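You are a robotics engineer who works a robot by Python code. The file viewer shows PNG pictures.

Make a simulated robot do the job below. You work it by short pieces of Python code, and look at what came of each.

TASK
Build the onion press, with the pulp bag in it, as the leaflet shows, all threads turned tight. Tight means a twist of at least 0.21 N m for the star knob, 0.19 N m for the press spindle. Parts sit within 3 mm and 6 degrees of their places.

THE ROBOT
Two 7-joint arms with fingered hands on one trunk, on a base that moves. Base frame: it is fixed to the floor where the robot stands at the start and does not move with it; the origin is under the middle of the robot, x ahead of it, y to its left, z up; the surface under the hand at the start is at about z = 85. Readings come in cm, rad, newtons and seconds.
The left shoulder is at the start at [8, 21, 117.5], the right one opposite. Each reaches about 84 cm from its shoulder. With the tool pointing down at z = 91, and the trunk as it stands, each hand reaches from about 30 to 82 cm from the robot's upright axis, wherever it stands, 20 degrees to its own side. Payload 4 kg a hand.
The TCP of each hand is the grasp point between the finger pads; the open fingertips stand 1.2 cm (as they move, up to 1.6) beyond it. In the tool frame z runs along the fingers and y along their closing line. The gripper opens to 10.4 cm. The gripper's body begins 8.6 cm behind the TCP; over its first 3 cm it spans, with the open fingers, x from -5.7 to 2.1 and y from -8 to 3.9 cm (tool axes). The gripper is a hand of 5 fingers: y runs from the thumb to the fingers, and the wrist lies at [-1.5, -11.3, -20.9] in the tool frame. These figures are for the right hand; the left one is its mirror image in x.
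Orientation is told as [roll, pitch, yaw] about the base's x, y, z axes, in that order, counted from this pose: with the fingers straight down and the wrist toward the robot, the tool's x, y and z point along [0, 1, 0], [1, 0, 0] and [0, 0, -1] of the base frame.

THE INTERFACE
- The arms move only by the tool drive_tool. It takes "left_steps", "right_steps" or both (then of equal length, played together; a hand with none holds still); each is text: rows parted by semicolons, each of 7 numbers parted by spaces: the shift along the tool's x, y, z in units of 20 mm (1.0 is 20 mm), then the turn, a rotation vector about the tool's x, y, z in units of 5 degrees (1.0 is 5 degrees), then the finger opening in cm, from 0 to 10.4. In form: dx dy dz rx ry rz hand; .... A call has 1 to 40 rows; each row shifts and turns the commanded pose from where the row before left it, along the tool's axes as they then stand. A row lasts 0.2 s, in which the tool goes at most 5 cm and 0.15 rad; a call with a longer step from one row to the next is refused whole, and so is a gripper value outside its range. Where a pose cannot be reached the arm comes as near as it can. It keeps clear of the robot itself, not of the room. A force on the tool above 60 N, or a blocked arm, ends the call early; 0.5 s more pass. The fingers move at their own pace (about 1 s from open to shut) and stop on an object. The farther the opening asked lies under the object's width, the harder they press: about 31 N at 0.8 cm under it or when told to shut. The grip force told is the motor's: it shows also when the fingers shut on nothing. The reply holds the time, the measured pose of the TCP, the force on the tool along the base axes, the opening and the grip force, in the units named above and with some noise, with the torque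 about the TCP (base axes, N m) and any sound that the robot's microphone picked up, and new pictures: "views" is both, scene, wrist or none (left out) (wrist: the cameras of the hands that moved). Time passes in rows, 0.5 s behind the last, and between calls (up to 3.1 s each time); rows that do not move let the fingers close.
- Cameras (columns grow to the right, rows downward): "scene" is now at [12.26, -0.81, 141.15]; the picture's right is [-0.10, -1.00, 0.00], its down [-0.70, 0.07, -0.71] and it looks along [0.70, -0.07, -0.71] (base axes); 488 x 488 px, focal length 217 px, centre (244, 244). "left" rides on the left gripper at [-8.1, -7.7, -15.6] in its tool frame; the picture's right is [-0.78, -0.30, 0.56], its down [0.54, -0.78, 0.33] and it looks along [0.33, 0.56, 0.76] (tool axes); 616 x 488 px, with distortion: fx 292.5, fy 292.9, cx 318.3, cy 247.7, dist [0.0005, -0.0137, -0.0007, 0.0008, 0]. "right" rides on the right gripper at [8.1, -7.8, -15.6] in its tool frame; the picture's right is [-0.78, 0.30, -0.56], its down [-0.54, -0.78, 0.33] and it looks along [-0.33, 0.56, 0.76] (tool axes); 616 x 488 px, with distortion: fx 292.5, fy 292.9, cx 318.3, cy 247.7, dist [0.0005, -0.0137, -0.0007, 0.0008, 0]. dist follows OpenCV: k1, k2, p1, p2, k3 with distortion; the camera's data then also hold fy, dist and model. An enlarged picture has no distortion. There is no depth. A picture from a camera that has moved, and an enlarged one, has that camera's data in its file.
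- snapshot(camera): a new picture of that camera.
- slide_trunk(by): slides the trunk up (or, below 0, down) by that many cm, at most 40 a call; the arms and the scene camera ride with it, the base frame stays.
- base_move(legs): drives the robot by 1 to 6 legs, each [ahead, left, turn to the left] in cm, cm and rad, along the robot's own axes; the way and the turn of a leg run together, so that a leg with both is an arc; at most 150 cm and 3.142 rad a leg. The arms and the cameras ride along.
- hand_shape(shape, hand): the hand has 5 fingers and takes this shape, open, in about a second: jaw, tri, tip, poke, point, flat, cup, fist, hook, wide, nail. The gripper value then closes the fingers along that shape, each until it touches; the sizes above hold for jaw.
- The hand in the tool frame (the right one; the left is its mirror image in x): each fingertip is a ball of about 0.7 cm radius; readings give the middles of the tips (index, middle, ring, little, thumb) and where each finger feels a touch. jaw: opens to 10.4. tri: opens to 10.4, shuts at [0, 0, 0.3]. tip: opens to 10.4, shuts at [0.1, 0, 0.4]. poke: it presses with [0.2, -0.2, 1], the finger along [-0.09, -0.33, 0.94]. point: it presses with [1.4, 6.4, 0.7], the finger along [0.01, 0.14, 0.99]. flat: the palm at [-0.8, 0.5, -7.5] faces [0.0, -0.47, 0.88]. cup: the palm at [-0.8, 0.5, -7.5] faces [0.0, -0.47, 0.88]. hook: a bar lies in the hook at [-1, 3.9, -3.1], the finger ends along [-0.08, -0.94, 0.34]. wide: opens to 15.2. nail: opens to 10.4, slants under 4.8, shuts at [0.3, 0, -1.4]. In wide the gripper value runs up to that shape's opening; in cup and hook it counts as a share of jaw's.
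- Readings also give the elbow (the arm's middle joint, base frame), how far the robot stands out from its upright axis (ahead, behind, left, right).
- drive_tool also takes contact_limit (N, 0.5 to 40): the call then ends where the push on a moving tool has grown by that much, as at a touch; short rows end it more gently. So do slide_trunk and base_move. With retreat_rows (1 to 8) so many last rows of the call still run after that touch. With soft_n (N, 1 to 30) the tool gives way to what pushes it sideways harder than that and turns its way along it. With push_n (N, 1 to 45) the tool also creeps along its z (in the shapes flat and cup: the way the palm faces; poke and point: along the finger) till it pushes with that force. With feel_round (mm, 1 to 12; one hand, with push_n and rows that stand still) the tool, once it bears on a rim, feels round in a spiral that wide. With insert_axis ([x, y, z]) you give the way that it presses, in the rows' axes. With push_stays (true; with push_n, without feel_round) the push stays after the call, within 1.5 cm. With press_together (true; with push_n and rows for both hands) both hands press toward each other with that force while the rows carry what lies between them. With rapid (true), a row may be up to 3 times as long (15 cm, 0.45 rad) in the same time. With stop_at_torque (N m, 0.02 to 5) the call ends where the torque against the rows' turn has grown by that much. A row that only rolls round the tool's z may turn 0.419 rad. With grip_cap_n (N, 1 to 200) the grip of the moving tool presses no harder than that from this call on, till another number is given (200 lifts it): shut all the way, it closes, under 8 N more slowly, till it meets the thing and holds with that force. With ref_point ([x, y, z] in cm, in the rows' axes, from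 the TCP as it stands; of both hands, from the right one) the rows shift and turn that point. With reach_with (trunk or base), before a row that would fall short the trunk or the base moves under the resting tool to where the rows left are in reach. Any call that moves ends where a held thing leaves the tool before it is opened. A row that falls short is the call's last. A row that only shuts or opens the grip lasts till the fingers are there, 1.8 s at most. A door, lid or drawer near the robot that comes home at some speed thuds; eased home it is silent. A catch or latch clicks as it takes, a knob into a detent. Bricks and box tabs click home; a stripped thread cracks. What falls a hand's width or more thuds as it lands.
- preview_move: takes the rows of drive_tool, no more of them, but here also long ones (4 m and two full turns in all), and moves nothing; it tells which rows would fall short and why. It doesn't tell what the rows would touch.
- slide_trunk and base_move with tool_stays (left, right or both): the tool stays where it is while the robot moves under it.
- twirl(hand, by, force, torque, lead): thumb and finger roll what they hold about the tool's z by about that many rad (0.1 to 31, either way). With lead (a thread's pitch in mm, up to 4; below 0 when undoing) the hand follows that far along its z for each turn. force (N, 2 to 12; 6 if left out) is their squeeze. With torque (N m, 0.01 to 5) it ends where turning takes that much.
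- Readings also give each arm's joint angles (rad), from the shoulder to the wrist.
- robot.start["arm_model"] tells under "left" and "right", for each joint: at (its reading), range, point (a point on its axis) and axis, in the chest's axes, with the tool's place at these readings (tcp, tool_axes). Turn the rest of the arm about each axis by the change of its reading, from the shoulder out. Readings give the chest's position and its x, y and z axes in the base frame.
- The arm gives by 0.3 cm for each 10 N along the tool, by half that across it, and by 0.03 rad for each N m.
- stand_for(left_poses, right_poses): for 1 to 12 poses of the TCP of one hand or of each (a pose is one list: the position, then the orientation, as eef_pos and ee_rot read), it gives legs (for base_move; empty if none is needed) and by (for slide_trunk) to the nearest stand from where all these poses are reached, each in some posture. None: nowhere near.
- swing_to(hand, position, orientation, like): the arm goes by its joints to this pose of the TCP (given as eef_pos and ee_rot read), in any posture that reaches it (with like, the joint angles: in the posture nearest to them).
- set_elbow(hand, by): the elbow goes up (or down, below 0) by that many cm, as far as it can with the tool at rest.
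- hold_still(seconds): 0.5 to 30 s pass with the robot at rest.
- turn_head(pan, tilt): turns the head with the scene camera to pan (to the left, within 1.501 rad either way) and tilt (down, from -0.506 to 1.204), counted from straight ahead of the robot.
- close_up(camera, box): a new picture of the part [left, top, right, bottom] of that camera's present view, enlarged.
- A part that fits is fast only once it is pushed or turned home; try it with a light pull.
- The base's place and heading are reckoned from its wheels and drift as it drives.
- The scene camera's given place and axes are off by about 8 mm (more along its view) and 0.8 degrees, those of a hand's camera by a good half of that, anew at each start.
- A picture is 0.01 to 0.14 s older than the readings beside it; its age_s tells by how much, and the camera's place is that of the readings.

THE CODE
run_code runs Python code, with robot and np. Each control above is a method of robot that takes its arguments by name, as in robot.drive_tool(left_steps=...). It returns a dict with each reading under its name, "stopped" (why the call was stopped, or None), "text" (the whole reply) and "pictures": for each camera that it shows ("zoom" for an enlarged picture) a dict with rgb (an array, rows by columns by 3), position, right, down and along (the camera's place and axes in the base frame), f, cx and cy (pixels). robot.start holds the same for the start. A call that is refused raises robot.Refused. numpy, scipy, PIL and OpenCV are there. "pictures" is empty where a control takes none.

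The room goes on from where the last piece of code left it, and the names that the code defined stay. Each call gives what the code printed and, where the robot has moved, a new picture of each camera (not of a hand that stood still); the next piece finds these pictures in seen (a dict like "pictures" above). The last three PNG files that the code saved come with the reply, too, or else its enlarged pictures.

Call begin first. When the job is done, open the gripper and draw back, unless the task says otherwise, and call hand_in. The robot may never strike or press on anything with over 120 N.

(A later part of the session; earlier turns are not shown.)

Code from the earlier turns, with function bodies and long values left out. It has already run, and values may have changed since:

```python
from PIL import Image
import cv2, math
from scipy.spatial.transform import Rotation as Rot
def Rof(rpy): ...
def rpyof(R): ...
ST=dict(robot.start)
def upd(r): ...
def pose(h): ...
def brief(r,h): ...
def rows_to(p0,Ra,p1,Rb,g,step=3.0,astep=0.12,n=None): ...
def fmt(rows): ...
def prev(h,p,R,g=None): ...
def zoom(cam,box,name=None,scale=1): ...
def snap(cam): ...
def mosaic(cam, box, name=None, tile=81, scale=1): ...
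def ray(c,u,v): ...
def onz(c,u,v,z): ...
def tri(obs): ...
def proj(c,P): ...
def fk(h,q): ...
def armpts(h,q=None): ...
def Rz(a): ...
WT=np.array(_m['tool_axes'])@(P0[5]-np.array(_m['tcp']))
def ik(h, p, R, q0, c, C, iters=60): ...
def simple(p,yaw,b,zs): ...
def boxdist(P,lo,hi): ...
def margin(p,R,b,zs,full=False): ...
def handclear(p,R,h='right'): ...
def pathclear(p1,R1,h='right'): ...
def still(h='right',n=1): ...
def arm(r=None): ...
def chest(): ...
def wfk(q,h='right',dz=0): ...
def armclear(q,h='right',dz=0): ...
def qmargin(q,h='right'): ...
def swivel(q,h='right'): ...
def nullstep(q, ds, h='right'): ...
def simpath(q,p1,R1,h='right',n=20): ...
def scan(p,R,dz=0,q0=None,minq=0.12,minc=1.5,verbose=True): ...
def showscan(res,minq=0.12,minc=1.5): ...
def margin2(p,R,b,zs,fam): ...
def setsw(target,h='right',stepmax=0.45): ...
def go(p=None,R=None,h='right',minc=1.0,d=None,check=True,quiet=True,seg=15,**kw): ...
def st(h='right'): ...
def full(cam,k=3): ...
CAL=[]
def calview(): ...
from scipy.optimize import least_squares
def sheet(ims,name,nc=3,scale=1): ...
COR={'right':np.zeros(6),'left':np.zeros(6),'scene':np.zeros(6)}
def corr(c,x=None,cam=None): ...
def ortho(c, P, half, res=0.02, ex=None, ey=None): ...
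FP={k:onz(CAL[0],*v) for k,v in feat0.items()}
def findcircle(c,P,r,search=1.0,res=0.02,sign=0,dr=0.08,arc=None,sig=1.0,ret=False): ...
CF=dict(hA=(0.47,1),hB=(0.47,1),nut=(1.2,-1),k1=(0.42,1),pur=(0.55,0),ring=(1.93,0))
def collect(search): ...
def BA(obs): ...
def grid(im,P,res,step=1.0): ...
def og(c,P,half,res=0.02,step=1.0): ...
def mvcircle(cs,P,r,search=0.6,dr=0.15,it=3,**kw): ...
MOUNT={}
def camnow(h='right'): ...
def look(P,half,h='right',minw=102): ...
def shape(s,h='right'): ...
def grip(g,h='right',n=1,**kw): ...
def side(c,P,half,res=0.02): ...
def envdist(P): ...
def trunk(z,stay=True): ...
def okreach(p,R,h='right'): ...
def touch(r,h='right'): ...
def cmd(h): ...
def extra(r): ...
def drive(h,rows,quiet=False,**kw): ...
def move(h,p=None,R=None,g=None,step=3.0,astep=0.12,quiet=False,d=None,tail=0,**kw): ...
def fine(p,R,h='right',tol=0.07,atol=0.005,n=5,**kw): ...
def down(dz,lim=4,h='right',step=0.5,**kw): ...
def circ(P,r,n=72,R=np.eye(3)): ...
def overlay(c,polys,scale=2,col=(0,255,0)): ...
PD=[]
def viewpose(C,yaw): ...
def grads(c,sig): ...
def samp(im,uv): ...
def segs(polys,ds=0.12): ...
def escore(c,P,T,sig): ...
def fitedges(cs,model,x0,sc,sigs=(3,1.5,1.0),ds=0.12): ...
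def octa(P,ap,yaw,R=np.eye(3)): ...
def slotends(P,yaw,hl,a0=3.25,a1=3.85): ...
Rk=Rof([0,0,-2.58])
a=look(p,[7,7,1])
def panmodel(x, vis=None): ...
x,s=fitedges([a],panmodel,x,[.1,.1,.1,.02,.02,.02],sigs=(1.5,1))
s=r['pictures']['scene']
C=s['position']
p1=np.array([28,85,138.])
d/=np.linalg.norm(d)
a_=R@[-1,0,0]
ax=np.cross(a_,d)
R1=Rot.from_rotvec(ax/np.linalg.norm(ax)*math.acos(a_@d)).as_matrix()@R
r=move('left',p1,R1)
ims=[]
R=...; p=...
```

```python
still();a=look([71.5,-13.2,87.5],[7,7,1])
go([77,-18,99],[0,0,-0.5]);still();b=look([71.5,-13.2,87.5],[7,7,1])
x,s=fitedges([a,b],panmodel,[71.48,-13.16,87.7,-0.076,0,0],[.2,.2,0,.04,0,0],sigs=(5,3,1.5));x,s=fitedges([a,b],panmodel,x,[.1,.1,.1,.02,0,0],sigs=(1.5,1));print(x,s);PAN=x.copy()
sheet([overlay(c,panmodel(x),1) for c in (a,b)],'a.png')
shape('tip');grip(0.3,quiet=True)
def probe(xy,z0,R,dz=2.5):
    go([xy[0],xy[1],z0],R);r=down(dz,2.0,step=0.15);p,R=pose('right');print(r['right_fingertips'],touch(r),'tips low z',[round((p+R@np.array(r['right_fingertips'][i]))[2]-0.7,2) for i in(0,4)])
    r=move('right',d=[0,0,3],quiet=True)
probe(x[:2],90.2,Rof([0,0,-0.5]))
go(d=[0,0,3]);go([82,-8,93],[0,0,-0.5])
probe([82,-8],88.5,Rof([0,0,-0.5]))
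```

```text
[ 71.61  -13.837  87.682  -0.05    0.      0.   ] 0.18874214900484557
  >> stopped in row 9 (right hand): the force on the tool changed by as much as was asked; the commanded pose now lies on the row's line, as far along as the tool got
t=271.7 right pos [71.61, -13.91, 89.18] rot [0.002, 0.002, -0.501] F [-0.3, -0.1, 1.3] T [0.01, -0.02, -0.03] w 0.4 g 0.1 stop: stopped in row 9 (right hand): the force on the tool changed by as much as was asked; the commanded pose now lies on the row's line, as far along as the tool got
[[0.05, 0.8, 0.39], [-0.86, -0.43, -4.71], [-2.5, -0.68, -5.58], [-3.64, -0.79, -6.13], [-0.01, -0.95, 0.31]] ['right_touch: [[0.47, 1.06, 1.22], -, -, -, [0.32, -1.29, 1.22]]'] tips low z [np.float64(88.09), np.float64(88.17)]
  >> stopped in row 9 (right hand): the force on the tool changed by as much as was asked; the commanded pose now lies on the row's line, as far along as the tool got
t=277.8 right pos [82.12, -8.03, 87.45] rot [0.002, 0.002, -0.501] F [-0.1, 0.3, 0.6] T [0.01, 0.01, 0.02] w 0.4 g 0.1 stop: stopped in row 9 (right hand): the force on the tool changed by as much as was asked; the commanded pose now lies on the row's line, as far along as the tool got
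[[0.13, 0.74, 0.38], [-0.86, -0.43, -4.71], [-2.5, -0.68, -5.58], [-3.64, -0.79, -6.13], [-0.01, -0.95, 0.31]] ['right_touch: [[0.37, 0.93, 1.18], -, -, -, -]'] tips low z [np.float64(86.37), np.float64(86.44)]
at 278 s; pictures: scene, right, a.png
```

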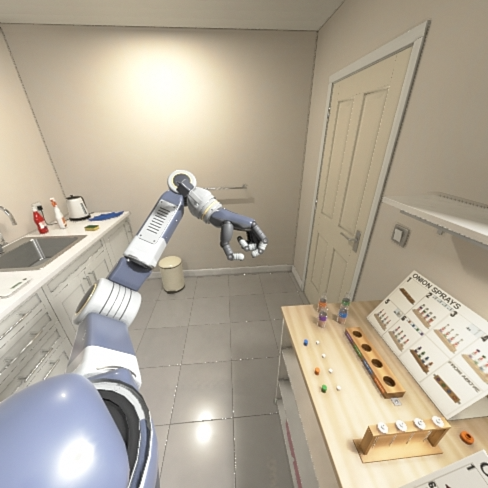

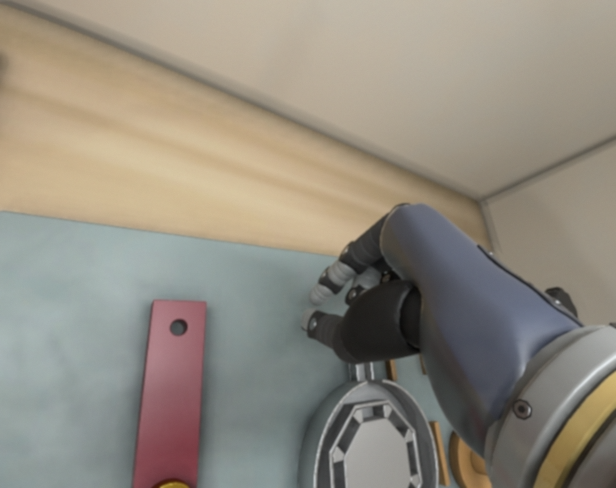

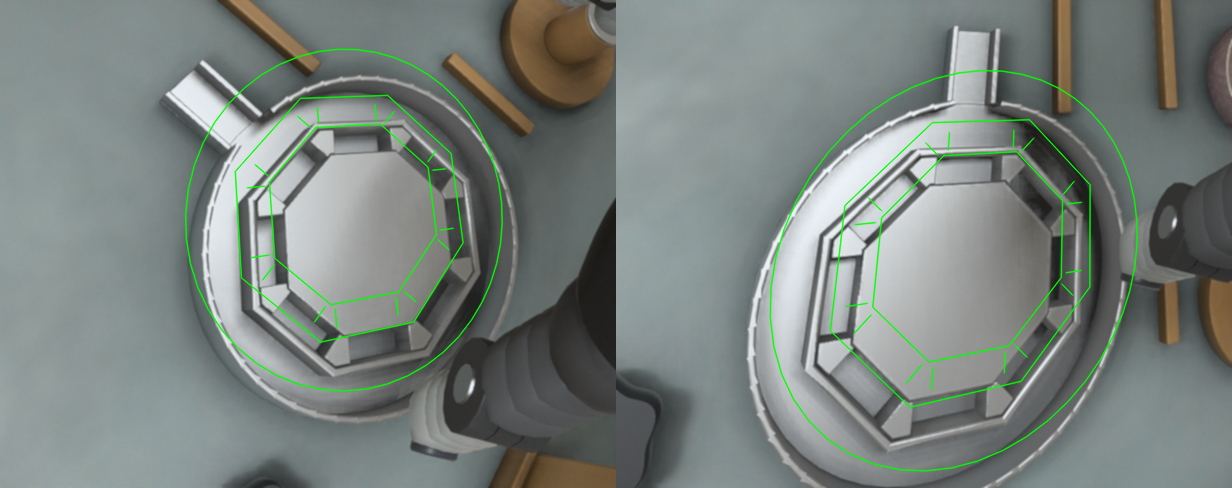

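```python
for k in FP: FP[k]=FP[k]+[0,0,0.28]
ztool=np.array([-0.56,0.33,0.76]);COR['right'][3:]+=-0.28*ztool;tz=COR['right'][3:]@ztool
valid=dict(hA=[0,1,2,4,5,6,9],hB=[0,1,2,4,5,6,7,8],nut=[0,1,2,4,5,6,7,8],k1=[0,1,2,3,4,5,6,9],pur=[0,1,6,8,9],ring=[0,1,6,7,8,9])
obs=collect(0.4);ks=list(CF);nv=len(CAL)
def res(x):
    # per-view pose noise terms
    cs=[corr(c,x[:6]+x[24+6*i:30+6*i]) for i,c in enumerate(CAL)];nz=x[24:].reshape(-1,6)
    return np.concatenate([(proj(cs[i],x[6+3*ks.index(k):9+3*ks.index(k)])[0]-uv)/0.6 for k,i,uv,_,_ in obs]+[x[:3]/0.01,x[3:6]/0.6,[(x[3:6]@ztool-tz)/0.05],(nz[:,:3]/0.0015).ravel(),(nz[:,3:]/0.05).ravel()])
o=least_squares(res,np.r_[COR['right'],np.concatenate([FP[k] for k in ks]),np.zeros(6*nv)],loss='soft_l1')
print(o.x[:6],np.sqrt(np.diag(np.linalg.inv(o.jac.T@o.jac)))[:6]);print(o.x[24:].reshape(-1,6)[:,3:].round(2).tolist())
COR['right']=o.x[:6].copy()
for j,k in enumerate(ks): FP[k]=o.x[6+3*j:9+3*j]
print(FP)
def gridfit(cs,model,x0,idx,rng,n,sig=4,ds=0.25):
    import itertools
    best=(-1,None)
    for d in itertools.product(*[np.linspace(-r_,r_,k) for r_,k in zip(rng,n)]):
        x=np.array(x0,float);x[idx]+=d;P,T=segs(model(x),ds);s=sum(escore(c,P,T,sig) for c in cs)
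        if s>best[0]: best=(s,x)
    return best[1]
a,b=corr(a),corr(b)
x=gridfit([a,b],panmodel,[70.5,-13.7,87.96,-0.05,0,0],[0,1,3],[0.8,0.8,0.08],[9,9,5],2.5)
x,s=fitedges([a,b],panmodel,x,[.1,.1,.1,.02,0,0],sigs=(2,1));print(x,s);PAN=x.copy()
sheet([overlay(c,panmodel(x),1) for c in (a,b)],'a.png')
```

```text
[ 0.    -0.006  0.001  0.012 -0.39  -0.902] [0.002 0.002 0.003 0.068 0.087 0.064]
[[0.0, -0.01, -0.03], [-0.01, 0.01, 0.02], [-0.01, 0.0, -0.04], [-0.0, -0.03, 0.01], [-0.02, 0.01, 0.01], [-0.03, 0.03, -0.01], [0.15, 0.0, 0.01], [0.0, 0.0, 0.1], [0.01, -0.03, -0.02], [0.01, 0.01, -0.01], [0.0, 0.0, 0.0], [0.0, 0.0, 0.0], [0.0, 0.0, 0.0], [0.0, 0.0, 0.0], [0.0, 0.0, 0.0], [0.0, 0.0, 0.0]]
{'hA': array([63.773,  1.082, 87.443]), 'hB': array([81.347,  0.324, 87.483]), 'nut': array([72.571,  0.703, 88.201]), 'bc1': array([62.835,  1.901, 87.48 ]), 'bc2': array([62.706, -0.874, 87.48 ]), 'bc3': array([83.271,  1.067, 87.48 ]), 'bc4': array([83.072, -1.753, 87.48 ]), 'k1': array([68.379, -4.006, 88.088]), 'tc': array([88.169,  8.592, 86.28 ]), 'lf': array([66.087, 12.805, 85.48 ]), 'pur': array([76.802, 32.852, 86.907]), 'ring': array([83.421, 23.82 , 86.68 ]), 'grn': array([86.508, 43.284, 86.78 ])}
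[ 70.6   -13.32   88.007  -0.074   0.      0.   ] 0.34486770700060165
at 278 s; pictures: a.png
```

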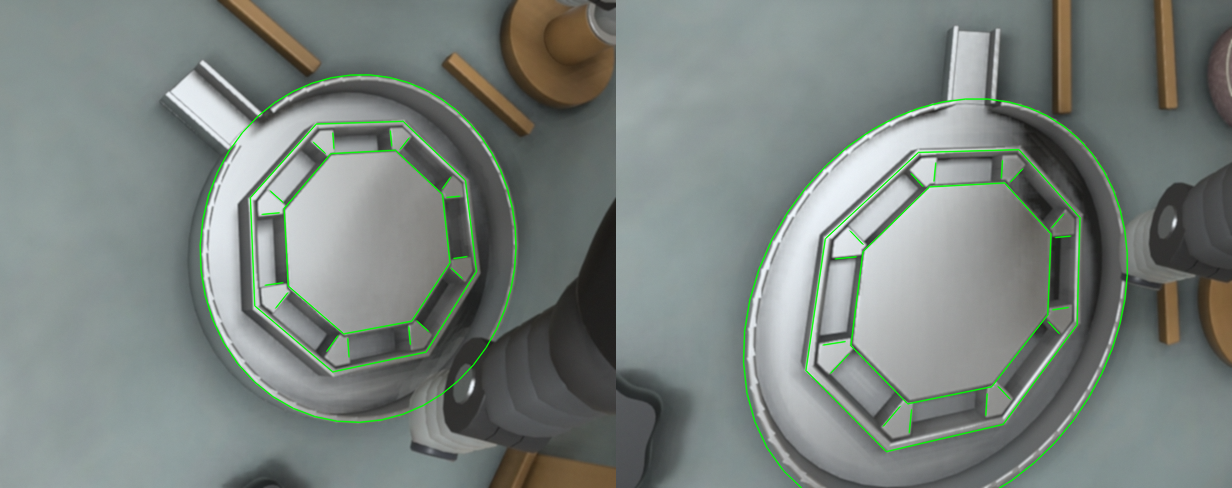

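```python
go([74,-12,101],[0,0,-1.2]);shape('wide');grip(13.8,n=2,quiet=True)
go([71,-13.2,100],[0,0,-2.0]);go([70.7,-13.4,99],Rk);trunk(132)
T=PAN[:3]*[1,1,0]-Rk@[-0.3,0,0]
go(T+[0,0,92],Rk,step=1.5);fine(T+[0,0,92],Rk)
r=down(4.55,3);print(fine(T+[0,0,87.45],Rk))
def log(r,h='right'): print(' z',r[h+'_eef_pos'],'F',r[h+'_contact_force'],'T',r[h+'_torque'],'w',r[h+'_width'],'g',r[h+'_grip_force'],r[h+'_fingertips'],[l[13:] for l in r['text'].split('\n') if l.startswith(h+'_touch')],r['stopped'] or '')
for g_ in (12.4,11.9,11.4,11.0):
    r=grip(g_,n=4,grip_cap_n=8,quiet=True);log(r)
for i in range(5):
    r=move('right',d=[0,0,0.2],tail=3,quiet=True);log(r)
    if r['stopped']: break
```

```text
t=297.0 right pos [70.72, -13.52, 87.51] rot [-0.001, 0.005, -2.576] F [0.7, -1.0, 0.0] T [0.05, 0.03, 0.02] w 13.8 g 0.1 stop: None
[-0.04   0.026 -0.11 ]
 z [70.81, -13.6, 87.56] F [0.6, -0.2, 0.6] T [0.04, 0.01, 0.0] w 12.4 g 0.1 [[0.6, 6.87, -0.32], [-1.03, 6.92, -0.24], [-2.68, 6.99, -0.58], [-4.31, 6.74, -2.63], [0.01, -6.9, -0.41]] [] 
 z [70.82, -13.58, 87.59] F [0.5, 0.4, 0.5] T [-0.04, 0.05, 0.01] w 12.06 g 4.0 [[0.59, 6.68, -0.16], [-1.13, 6.69, -0.07], [-2.64, 6.2, -0.07], [-4.36, 5.97, -2.06], [-0.04, -6.41, -0.27]] ['[[0.56, 6.08, -0.94], [-1.06, 6.18, -0.14], [-2.44, 5.73, -0.15], -, [0.03, -5.82, -0.74]]'] 
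 z [70.69, -13.48, 87.64] F [1.2, 1.9, 2.8] T [0.03, -0.02, 0.04] w 11.6 g 5.6 [[0.59, 6.68, -0.16], [-1.13, 6.59, 0.0], [-2.64, 6.2, -0.07], [-4.25, 5.5, -1.87], [-0.03, -6.36, -0.1]] ['[[0.69, 6.05, -0.91], [-1.01, 6.12, 0.02], [-2.45, 5.7, -0.3], -, [-0.09, -5.77, -0.82]]'] 
 z [70.68, -13.48, 87.65] F [1.8, 0.8, 1.7] T [0.07, -0.03, 0.0] w 11.59 g 8.2 [[0.59, 6.68, -0.16], [-1.13, 6.59, 0.0], [-2.81, 6.21, -0.17], [-4.25, 5.5, -1.87], [-0.03, -6.36, -0.1]] ['[[0.56, 6.1, -0.83], [-0.99, 6.14, 0.13], [-2.59, 5.59, -0.26], -, [0.02, -5.82, -0.81]]'] 
 z [70.65, -13.51, 87.69] F [0.3, 0.1, -2.0] T [0.0, -0.06, 0.01] w 11.59 g 8.3 [[0.59, 6.68, -0.16], [-1.09, 6.58, 0.12], [-2.74, 6.22, -0.02], [-4.28, 5.58, -1.86], [-0.03, -6.36, -0.1]] ['[[0.57, 6.07, -0.85], [-0.96, 6.13, 0.07], [-2.62, 5.69, -0.26], -, [-0.01, -5.74, -0.88]]'] 
 z [70.67, -13.53, 87.8] F [0.1, -0.3, -5.2] T [0.03, -0.03, -0.01] w 11.65 g 7.8 [[0.59, 6.68, -0.16], [-1.09, 6.58, 0.12], [-2.74, 6.22, -0.02], [-4.29, 5.63, -1.93], [-0.01, -6.24, -0.17]] ['[[0.58, 6.1, -0.77], [-0.98, 6.15, 0.15], [-2.59, 5.64, -0.28], -, [0.0, -5.83, -0.75]]'] 
 z [70.59, -13.64, 87.94] F [-0.6, -0.6, -4.1] T [0.01, 0.04, -0.02] w 11.65 g 7.6 [[0.59, 6.68, -0.16], [-1.09, 6.58, 0.12], [-2.74, 6.22, -0.02], [-4.29, 5.63, -1.93], [-0.01, -6.24, -0.17]] ['[[0.66, 6.09, -0.79], [-0.95, 6.09, 0.1], [-2.58, 5.66, -0.25], -, [-0.02, -5.81, -0.71]]'] 
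 z [70.74, -13.74, 88.43] F [0.6, 0.3, -4.4] T [-0.02, -0.02, 0.01] w 11.78 g 7.8 [[0.61, 6.61, -0.27], [-1.06, 6.57, 0.0], [-2.73, 6.09, -0.15], [-4.22, 5.71, -1.95], [0.02, -6.51, -0.04]] ['[[0.56, 6.03, -0.84], [-0.96, 6.01, -0.04], [-2.64, 5.56, -0.15], -, [0.06, -5.78, -0.73]]'] 
 z [70.61, -13.6, 88.44] F [0.2, 0.3, -4.5] T [-0.03, -0.02, 0.0] w 11.78 g 8.5 [[0.61, 6.61, -0.27], [-1.06, 6.57, 0.0], [-2.73, 6.09, -0.15], [-4.22, 5.71, -1.95], [0.02, -6.51, -0.04]] ['[[0.66, 5.98, -0.79], [-1.0, 5.96, 0.09], [-2.61, 5.68, -0.17], -, [0.01, -5.78, -0.74]]']
at 311 s; pictures: scene, right, left
```

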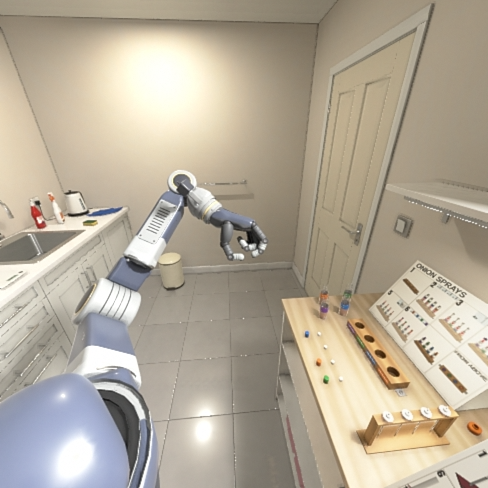

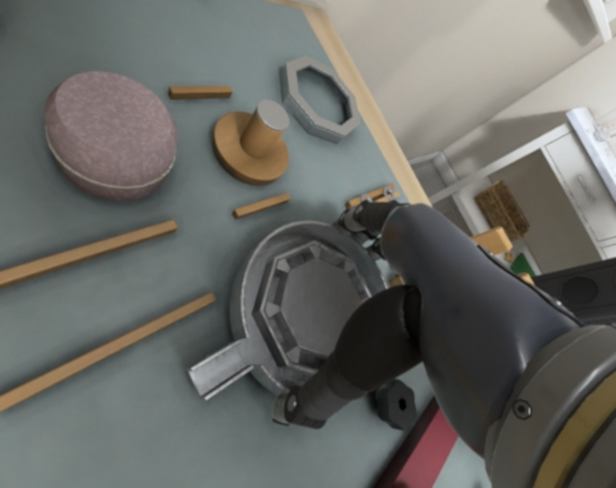

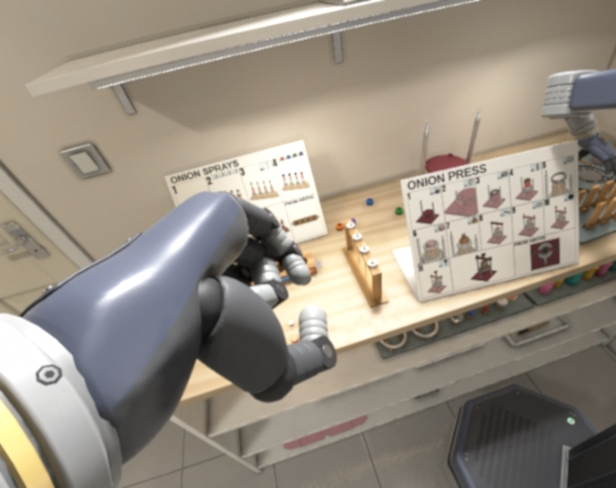

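```python
def panin():
    p,R=pose('right');a=look(p,[7,7,1])
    x0=np.r_[p+R@PANT[:3],ST['right_ee_rot'][2]+PANT[3],0,0]
    x,s=fitedges([a],panmodel,x0,[.1,.1,.1,.02,.02,.02],sigs=(2.5,1.5,1));print('pan',x,'in tool',R.T@(x[:3]-p),round(x[3]-ST['right_ee_rot'][2],3),round(s,3));return a,x
PANT=np.array([-0.3,0.1,-0.3,-0.074+2.58])
a,x=panin()
for i in range(2):
    r=upd(robot.hold_still(seconds=5));log(r)
b,x=panin()
sheet([overlay(b,panmodel(x),1.5)],'a.png')
```

```text
pan [ 70.46  -13.248  88.758  -0.065   0.023   0.011] in tool [-0.379 -0.059 -0.317] 2.518 0.281
 z [70.6, -13.6, 88.44] F [0.1, 0.2, -5.2] T [-0.03, -0.03, 0.02] w 11.78 g 8.0 [[0.61, 6.61, -0.27], [-1.06, 6.57, 0.0], [-2.73, 6.09, -0.15], [-4.22, 5.71, -1.95], [0.02, -6.51, -0.04]] ['[[0.63, 5.96, -0.83], [-1.05, 5.92, -0.03], [-2.57, 5.58, -0.24], -, [-0.03, -5.73, -0.68]]'] 
 z [70.6, -13.6, 88.44] F [-0.4, 0.4, -4.2] T [-0.03, -0.02, -0.01] w 11.61 g 8.4 [[0.61, 6.61, -0.27], [-1.06, 6.57, 0.0], [-2.73, 6.09, -0.15], [-4.22, 5.71, -1.95], [0.02, -6.56, -0.09]] ['[[0.46, 5.97, -0.67], [-1.05, 6.0, 0.06], [-2.56, 5.57, -0.05], -, [0.04, -5.8, -0.67]]'] 
pan [ 70.57  -13.221  88.741  -0.074   0.008   0.02 ] in tool [-0.338 -0.175 -0.3  ] 2.509 0.284
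at 321 s; pictures: scene, a.png
```

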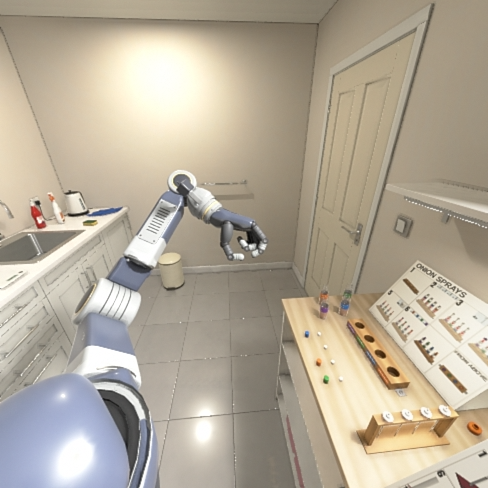

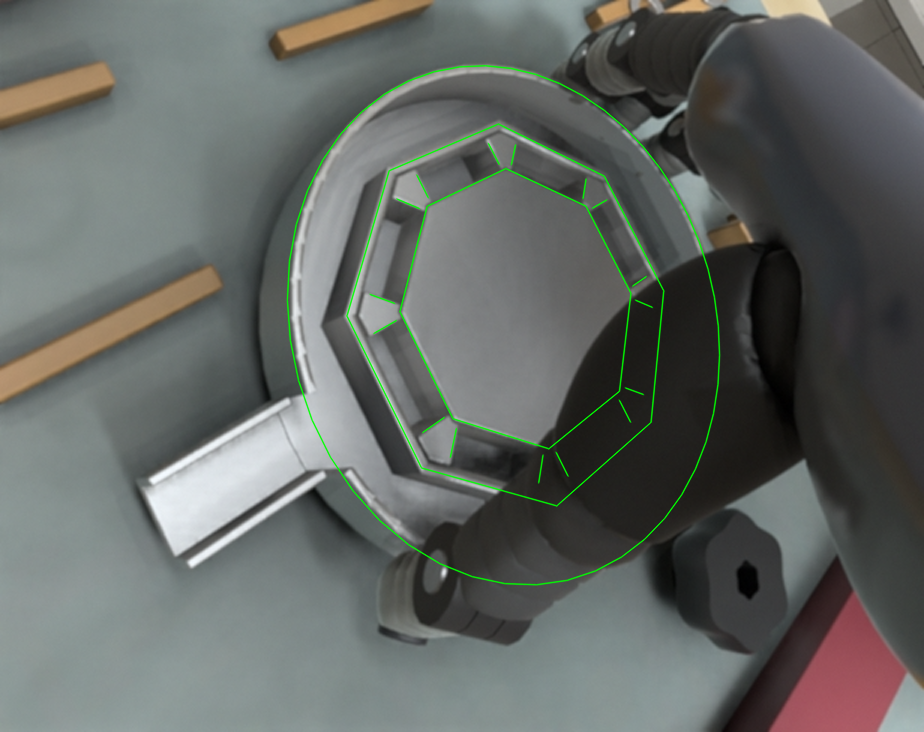

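```python
rows=[[0,0,-0.5,0,0,0,11.0],[0,0,-0.5,0,0,0,11.0],[0,0,0,0,0,0,11.0],[0,0,0.5,0,0,0,11.0],[0,0,0.5,0,0,0,11.0],[0,0,0,0,0,0,11.0]]*2
r=drive('right',rows+[[0,0,0,0,0,0,11.0]]*3,quiet=True);log(r)
b,x=panin()
r=upd(robot.hold_still(seconds=15));log(r)
b,x=panin()
Image.fromarray(b['rgb']).resize((308,244)).save('a.png')
```

```text
z [70.66, -13.61, 88.47] F [0.4, -0.4, -3.9] T [0.01, -0.02, 0.0] w 11.5 g 8.0 [[0.61, 6.61, -0.27], [-1.06, 6.57, 0.0], [-2.67, 6.11, -0.05], [-4.22, 5.71, -1.95], [-0.01, -6.37, -0.17]] ['[[0.47, 6.04, -0.76], [-1.02, 6.0, 0.03], [-2.65, 5.61, -0.23], -, [0.01, -5.79, -0.68]]'] 
pan [ 70.602 -13.346  88.73   -0.073   0.009   0.02 ] in tool [-0.255 -0.091 -0.259] 2.51 0.284
 z [70.69, -13.65, 89.08] F [0.5, 0.1, 5.2] T [0.05, -0.07, 0.0] w 11.34 g 4.9 [[0.64, 6.03, 0.08], [-1.1, 6.31, 0.18], [-2.73, 5.79, -0.03], [-4.31, 5.51, -1.8], [-0.14, -5.74, 0.09]] ['[[0.48, 5.86, 0.7], [-1.05, 5.89, 0.69], -, -, [-0.08, -5.75, 0.68]]'] 
pan [ 70.494 -13.455  89.594  -0.021  -0.015  -0.1  ] in tool [-0.269  0.061 -0.515] 2.56 0.17
at 339 s; pictures: scene, right, a.png
```

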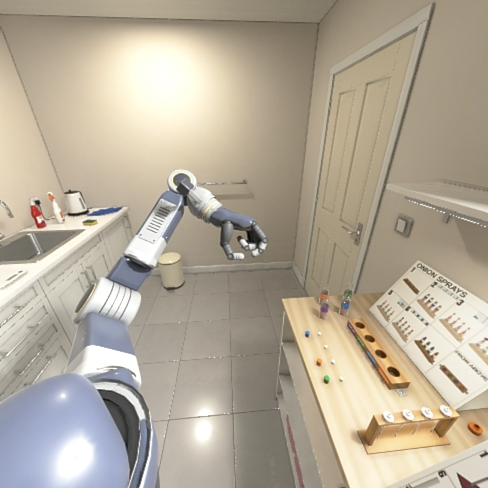

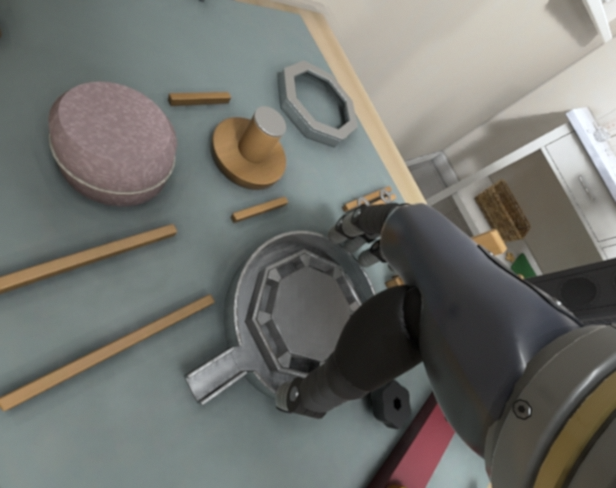

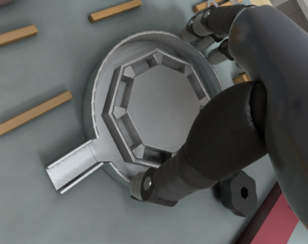

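```python
move('right',d=[0,0,1.5],quiet=True);grip(13.6,n=2,quiet=True);move('right',d=[0,0,3],quiet=True);still()
def panfind(x0,cs,rng=0.8,zfree=False):
    x=gridfit(cs,panmodel,x0,[0,1,3],[rng,rng,0.08],[9,9,5],2.5)
    x,s=fitedges(cs,panmodel,x,[.1,.1,.1 if zfree else 0,.02,0,0],sigs=(2,1));print('pan',x,round(s,3));return x
def panmodel(x):
    M=Rot.from_rotvec([x[4],x[5],0]).as_matrix();P=np.array(x[:3])
    o=[octa([0,0,0],3.08,x[3])]+slotends([0,0,0],x[3],1.145)+[octa([0,0,-0.03],4.19,x[3]),circ([0,0,0.40],5.87,48)]
    return [P+q@M.T for q in o]
def pangrip(cap=9):
    global PAN
    a=look(PAN[:3],[7,7,1]);PAN=panfind([PAN[0],PAN[1],87.98,-0.074,0,0],[a])
    T=PAN[:3]*[1,1,0]-Rk@[-0.3,0.05,0];z=pose('right')[0][2]
    fine(T+[0,0,z],Rk);grip(13.0,n=2,quiet=True);r=down(z-87.3,3);fine(T+[0,0,87.3],Rk)
    r=grip(12.3,n=3,grip_cap_n=cap,quiet=True)
    r=down(0.5,2.5,step=0.1);log(r)
    for g_ in (11.8,11.4,11.0):
        r=grip(g_,n=3,quiet=True)
    log(r)
pangrip(9)
r=move('right',d=[0,0,0.9],step=0.2,tail=3,quiet=True);log(r)
PANT[2]=-0.8
b,x=panin()
for i in range(8):
    r=upd(robot.hold_still(seconds=8));log(r)
    if r['right_contact_force'][2]>-2: break
b,x=panin()
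Image.fromarray(b['rgb']).resize((308,244)).save('a.png')
```

```text
>> stopped in row 1 (right hand): the held thing left the tool; the commanded pose is now the measured one
pan [ 70.595 -13.174  87.98   -0.052   0.      0.   ] 0.383
t=350.2 right pos [70.87, -13.54, 87.35] rot [-0.002, 0.0, -2.574] F [-0.6, 0.0, 0.1] T [-0.02, 0.02, 0.04] w 13.06 g 0.0 stop: None
t=356.8 right pos [70.77, -13.46, 86.97] rot [0.005, 0.0, -2.577] F [-1.3, -1.3, 2.7] T [-0.07, 0.08, 0.02] w 12.32 g 0.0 stop: None
 z [70.77, -13.46, 86.97] F [-1.3, -1.3, 2.7] T [-0.07, 0.08, 0.02] w 12.32 g 0.0 [[0.55, 6.85, -0.27], [-1.05, 6.77, -0.16], [-2.84, 6.95, -0.5], [-4.32, 6.61, -2.49], [0.04, -6.85, -0.36]] ['[[0.61, 6.12, -1.46], -, -, -, -]'] 
 z [70.76, -13.4, 86.91] F [0.1, -0.5, 4.1] T [-0.12, 0.17, 0.04] w 11.82 g 9.0 [[0.57, 6.78, -0.22], [-1.12, 6.56, -0.07], [-2.75, 6.13, -0.09], [-4.27, 5.88, -2.18], [0.03, -6.39, -0.09]] ['[[0.62, 6.08, -1.45], [-0.99, 6.08, -0.01], [-2.62, 5.67, -0.27], -, [-0.04, -5.72, -1.16]]'] 
 z [70.79, -13.48, 87.43] F [-0.1, -0.6, -4.7] T [-0.01, -0.03, 0.01] w 11.92 g 9.3 [[0.65, 6.74, -0.28], [-1.02, 6.59, 0.02], [-2.75, 6.13, -0.09], [-4.27, 5.88, -2.18], [0.05, -6.25, -0.17]] ['[[0.61, 6.14, -1.28], [-0.93, 6.15, -0.1], [-2.59, 5.7, -0.4], -, [-0.05, -5.81, -1.15]]'] 
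pan [ 70.676 -13.244  88.45   -0.038   0.005   0.001] in tool [-0.258 -0.031 -1.02 ] 2.54 0.305
 z [70.79, -13.48, 87.42] F [-0.9, -0.2, -3.5] T [-0.01, -0.03, 0.0] w 11.81 g 8.9 [[0.71, 6.66, -0.21], [-1.02, 6.61, 0.0], [-2.7, 6.13, 0.0], [-4.27, 5.88, -2.18], [-0.22, -6.44, -0.13]] ['[[0.77, 6.13, -1.3], [-0.98, 6.08, 0.03], [-2.44, 5.67, -0.32], -, [-0.05, -5.79, -1.2]]'] 
 z [70.79, -13.48, 87.42] F [0.0, -0.7, -3.7] T [0.0, -0.01, -0.02] w 11.85 g 9.0 [[0.56, 6.67, -0.15], [-1.15, 6.59, 0.06], [-2.69, 6.17, 0.02], [-4.27, 5.88, -2.18], [0.0, -6.35, -0.06]] ['[[0.61, 6.11, -1.26], [-0.97, 6.05, 0.0], [-2.63, 5.7, -0.4], -, [0.02, -5.81, -1.16]]'] 
 z [70.79, -13.48, 87.42] F [-0.7, 0.0, -3.7] T [-0.02, -0.03, -0.01] w 11.73 g 8.8 [[0.72, 6.72, -0.21], [-1.15, 6.59, 0.06], [-2.69, 6.17, 0.02], [-4.27, 5.88, -2.18], [0.0, -6.35, -0.06]] ['[[0.69, 6.15, -1.19], [-1.03, 6.07, 0.04], [-2.61, 5.57, -0.39], -, [0.0, -5.86, -1.15]]'] 
 z [70.79, -13.48, 87.42] F [-0.2, 0.0, -4.1] T [-0.01, -0.01, 0.02] w 11.72 g 9.0 [[0.74, 6.62, -0.2], [-0.97, 6.55, -0.04], [-2.76, 6.09, -0.04], [-4.27, 5.88, -2.18], [0.04, -6.49, -0.13]] ['[[0.49, 6.02, -1.16], [-0.96, 6.03, -0.02], [-2.6, 5.61, -0.42], -, [-0.09, -5.78, -1.41]]'] 
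 z [70.79, -13.48, 87.42] F [0.0, -0.3, -3.2] T [0.02, -0.03, 0.01] w 11.83 g 9.3 [[0.56, 6.69, -0.19], [-1.17, 6.56, -0.04], [-2.78, 6.13, -0.02], [-4.27, 5.88, -2.18], [-0.01, -6.28, -0.11]] ['[[0.58, 6.07, -1.1], [-0.98, 6.1, 0.0], [-2.63, 5.65, -0.43], -, [-0.08, -5.67, -1.24]]'] 
 z [70.79, -13.48, 87.42] F [0.3, -0.3, -4.8] T [0.01, -0.02, 0.01] w 11.83 g 8.5 [[0.66, 6.67, -0.16], [-1.17, 6.56, -0.04], [-2.82, 6.13, -0.06], [-4.27, 5.88, -2.18], [-0.01, -6.28, -0.11]] ['[[0.6, 6.12, -1.02], [-1.02, 6.05, 0.0], [-2.66, 5.57, -0.41], -, [0.01, -5.83, -1.32]]'] 
 z [70.79, -13.48, 87.42] F [-0.4, -0.8, -3.4] T [0.0, -0.03, 0.01] w 11.9 g 8.9 [[0.57, 6.68, -0.2], [-1.17, 6.56, -0.04], [-2.82, 6.13, -0.06], [-4.27, 5.88, -2.18], [-0.01, -6.28, -0.11]] ['[[0.59, 6.1, -1.02], [-0.99, 6.06, -0.07], [-2.54, 5.68, -0.36], -, [0.01, -5.85, -1.25]]'] 
 z [70.79, -13.48, 87.42] F [0.4, 0.0, -3.6] T [0.0, -0.02, 0.01] w 11.85 g 8.6 [[0.57, 6.68, -0.2], [-1.17, 6.56, -0.04], [-2.83, 6.24, -0.02], [-4.27, 5.88, -2.18], [-0.01, -6.28, -0.11]] ['[[0.68, 6.09, -1.01], [-0.93, 6.1, 0.0], [-2.61, 5.74, -0.46], -, [-0.01, -5.7, -1.26]]'] 
pan [ 70.673 -13.221  88.276  -0.038   0.016   0.   ] in tool [-0.279 -0.041 -0.856] 2.54 0.279
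at 425 s; pictures: scene, right, a.png
```

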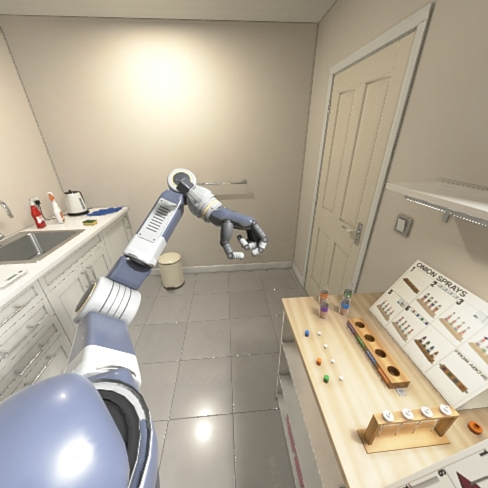

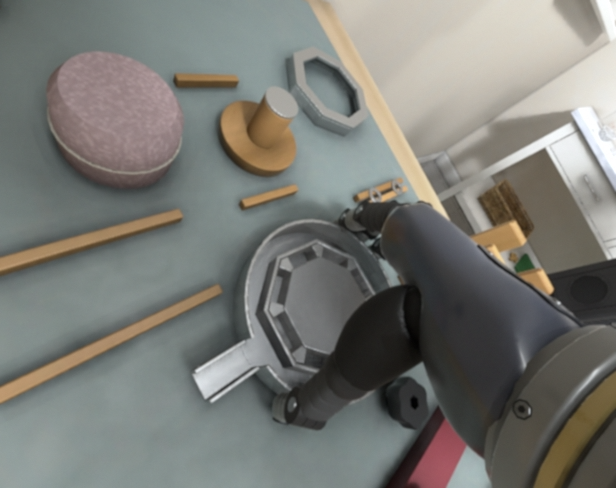

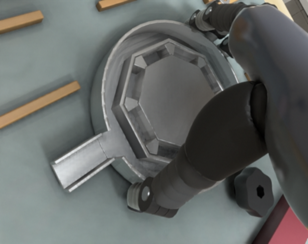

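```python
move('right',d=[0,0,0.4],quiet=True)
Rk2=Rof([0,0,-2.577+0.22]);p=cmd('right')[0]
move('right',p,Rk2,astep=0.05,quiet=True)
r=down(1.6,6,step=0.15);log(r)
grip(12.4,n=2,quiet=True);grip(13.2,n=2,quiet=True);move('right',d=[0,0,4],step=1,quiet=True)
go(None,Rk);still()
a=look(PAN[:3],[7,7,1]);PAN=panfind([70.65,-13.2,87.98,0.18,0,0],[a])
# press geometry with the new calibration
PD=[corr(c) for c in PD];CC=[corr(c) for c in CAL]
ped=mvcircle(PD+[CC[i] for i in (7,8,9)],[92.95,23.4,93.3],6.7,0.3,dr=0.1,res=0.03);print('ped',ped)
print('ring',mvcircle([CC[i] for i in (0,1,6,7,8,9)],FP['ring'],2.22,0.2,dr=0.05))
def lugs(x):
    o=[]
    for k in range(4):
        M=Rz(x[3]+np.pi/4+k*np.pi/2);a0,a1,hl=x[4],x[5],x[6]
        o.append(np.array(x[:3])+np.array([[a0,-hl,0],[a0,hl,0],[a1,hl,0],[a1,-hl,0],[a0,-hl,0]])@M.T)
    return o
sheet([og(c,ped[0]+[0,0,0.45],7.5,0.025,1) for c in PD],'a.png')
```

```text
>> stopped in row 9 (right hand): the force on the tool changed by as much as was asked; the commanded pose now lies on the row's line, as far along as the tool got
t=429.7 right pos [70.72, -13.34, 87.24] rot [-0.001, -0.006, -2.356] F [-0.2, 0.0, -1.0] T [-0.11, 0.11, -0.02] w 12.0 g 8.8 stop: stopped in row 9 (right hand): the force on the tool changed by as much as was asked; the commanded pose now lies on the row's line, as far along as the tool got
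 z [70.72, -13.34, 87.24] F [-0.2, 0.0, -1.0] T [-0.11, 0.11, -0.02] w 12.0 g 8.8 [[0.65, 6.67, -0.33], [-1.09, 6.66, -0.15], [-2.68, 6.21, -0.07], [-4.27, 5.88, -2.18], [-0.01, -6.28, -0.11]] ['[[0.56, 6.1, -1.14], [-1.08, 6.05, -0.15], [-2.59, 5.69, -0.6], -, [0.03, -5.7, -1.29]]'] stopped in row 9 (right hand): the force on the tool changed by as much as was asked; the commanded pose now lies on the row's line, as far along as the tool got
pan [ 70.614 -13.161  87.98    0.163   0.      0.   ] 0.37
ped (array([93.023, 23.357, 93.131]), 6.79, [0.052, 0.063, 0.052, 0.021, 0.051])
ring (array([83.398, 23.872, 86.633]), 2.256, [0.064, 0.075, 0.134, 0.061, 0.118, 0.084])
at 435 s; pictures: scene, right, a.png
```

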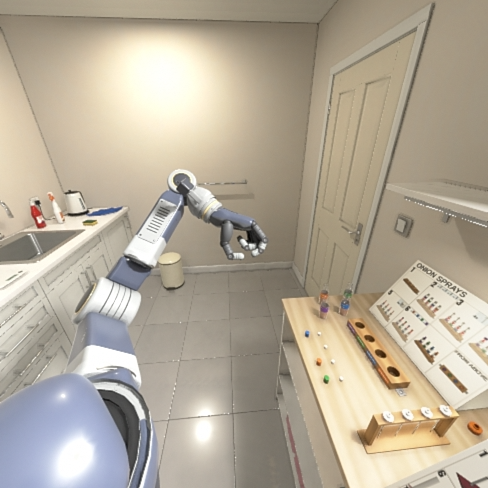

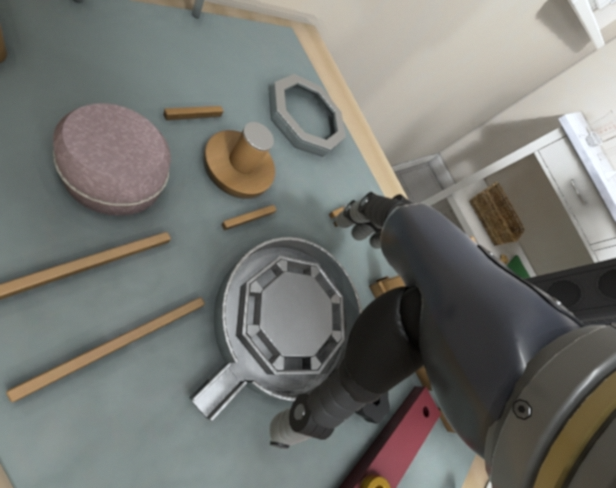

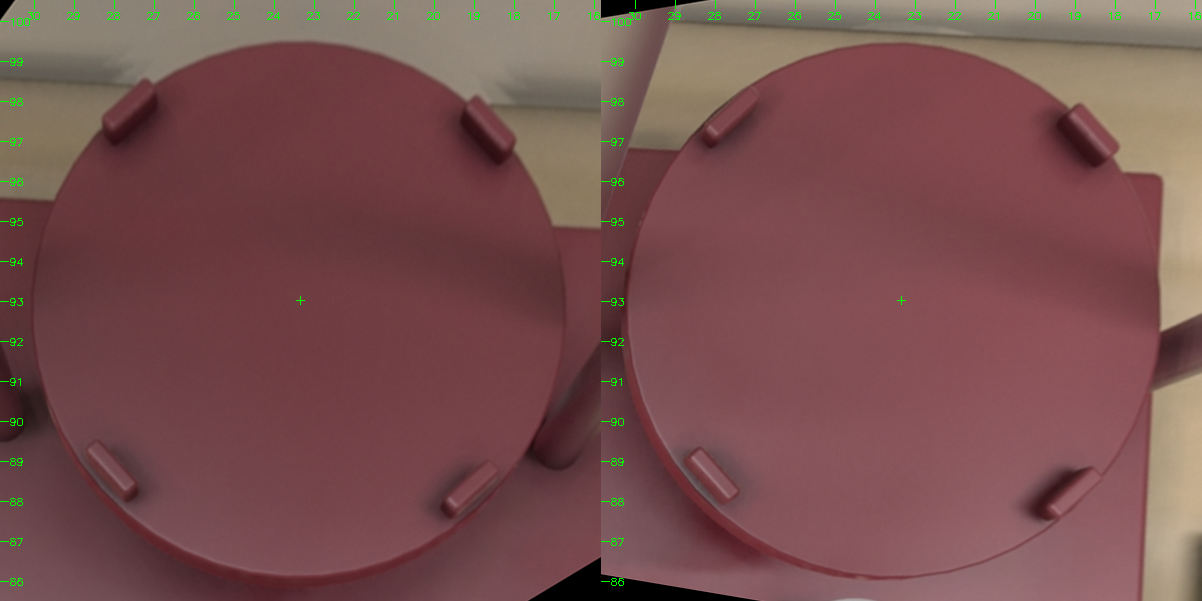

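```python
PED=np.array([93.03,23.36,93.15]);PYAW=-0.053
shape('fist','left');camnow('left')
tL,ML=MOUNT['left'];c,Cm=chest();tgt=np.array([93,23.4,99.]);best=[]
qL=np.array(ST['left_joint angles'])
for Cp in ([58,72,126],[54,72,126],[60,76,128],[52,68,126]):
  for px in ((430,140),(480,250),(380,90)):
    dc=np.array([(px[0]-318)/292,(px[1]-248)/292,1]);dc/=np.linalg.norm(dc);dt=ML@dc
    dw=tgt-Cp;dw/=np.linalg.norm(dw);Rb=Rot.align_vectors([dw],[dt])[0].as_matrix()
    for roll in np.arange(0,6.28,0.4):
        R=Rot.from_rotvec(dw*roll).as_matrix()@Rb;p=np.array(Cp)-R@tL;W=p+R@(WT*[-1,1,1])
        if np.linalg.norm(W-(c+Cm@[7.65,21,0]))>56 or p[2]<116 or p[1]<66: continue
        q,e=ik('left',p,R,qL,c,Cm,60)
        if e<0.1:
            best.append((min(qmargin(q,'left').min(),0.5)+min(armclear(q,'left').min(),6)/12,Cp,px,p,R,q))
best.sort(key=lambda t:-t[0])
for b_ in best[:6]: print(round(b_[0],2),b_[1],b_[2],b_[3],rpyof(b_[4]),b_[5],armclear(b_[5],'left'),wfk(b_[5],'left')[2][3])
```

```text
1.0 [54, 72, 126] (380, 90) [ 71.402  69.767 118.268] [ 0.512 -0.213 -1.122] [ 0.066  1.431 -0.945  0.618  1.763 -1.194 -1.601] [37.249 35.749 20.812 11.211] [ 28.518  72.792 126.611]
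1.0 [54, 72, 126] (380, 90) [ 72.502  68.15  122.768] [ 0.863 -0.091 -1.336] [ 0.115  1.394 -0.904  0.827  1.721 -1.102 -1.844] [36.977 35.477 22.11  12.61 ] [ 27.281  73.533 125.462]
1.0 [52, 68, 126] (380, 90) [ 68.792  67.208 116.78 ] [ 0.397 -0.224 -0.98 ] [ 0.162  1.363 -1.025  0.889  1.686 -1.122 -1.266] [36.825 35.325 22.93   8.735] [ 25.959  74.326 124.742]
1.0 [52, 68, 126] (380, 90) [ 70.471  66.05  121.243] [ 0.754 -0.127 -1.208] [ 0.179  1.359 -0.991  1.027  1.626 -1.033 -1.52 ] [36.819 35.319 23.679 11.476] [ 25.562  74.551 124.56 ]
at 436 s; pictures: scene, left
```

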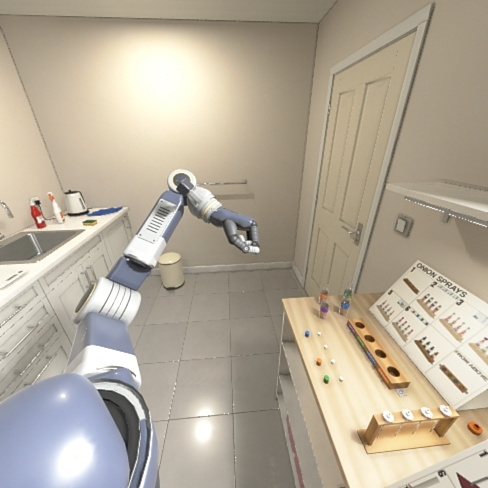

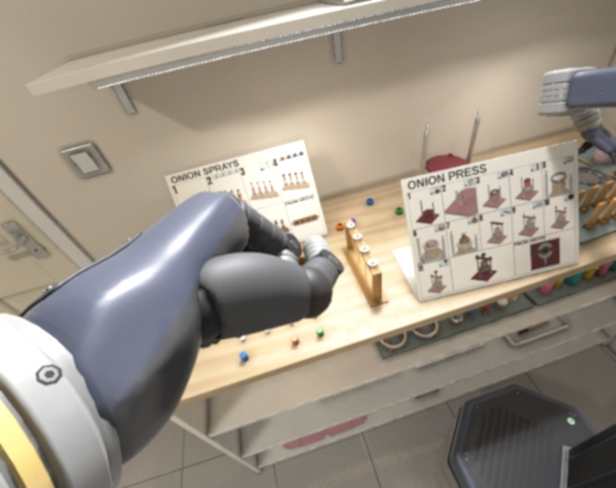

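```python
_,_,_,pL,RL,qL=best[3]
go([50,78,128],Rot.from_matrix(pose('left')[1]).as_matrix()@Rot.from_rotvec(0.5*Rot.from_matrix(pose('left')[1].T@RL).as_rotvec()).as_matrix(),h='left')
go(pL+[-2,2,0],RL,h='left');st('left')
r=upd(robot.turn_head(pan=-0.75,tilt=0.75))
L=look([93,23.4,97],14,'left');Image.fromarray(overlay(L,[circ(PED,6.78),circ(FP['ring'],2.3)],1.5)).save('a.png')
```

```text
left pos [ 68.59  68.06 121.35] rot [ 0.755 -0.125 -1.205] F [0.3, 0.5, -0.7] w 0.0 g 0.1 | sw -2.20 qm 0.83(j2) clr [36.9 35.4 25.9 11.7] zs 131.87
at 444 s; pictures: scene, left, a.png
```

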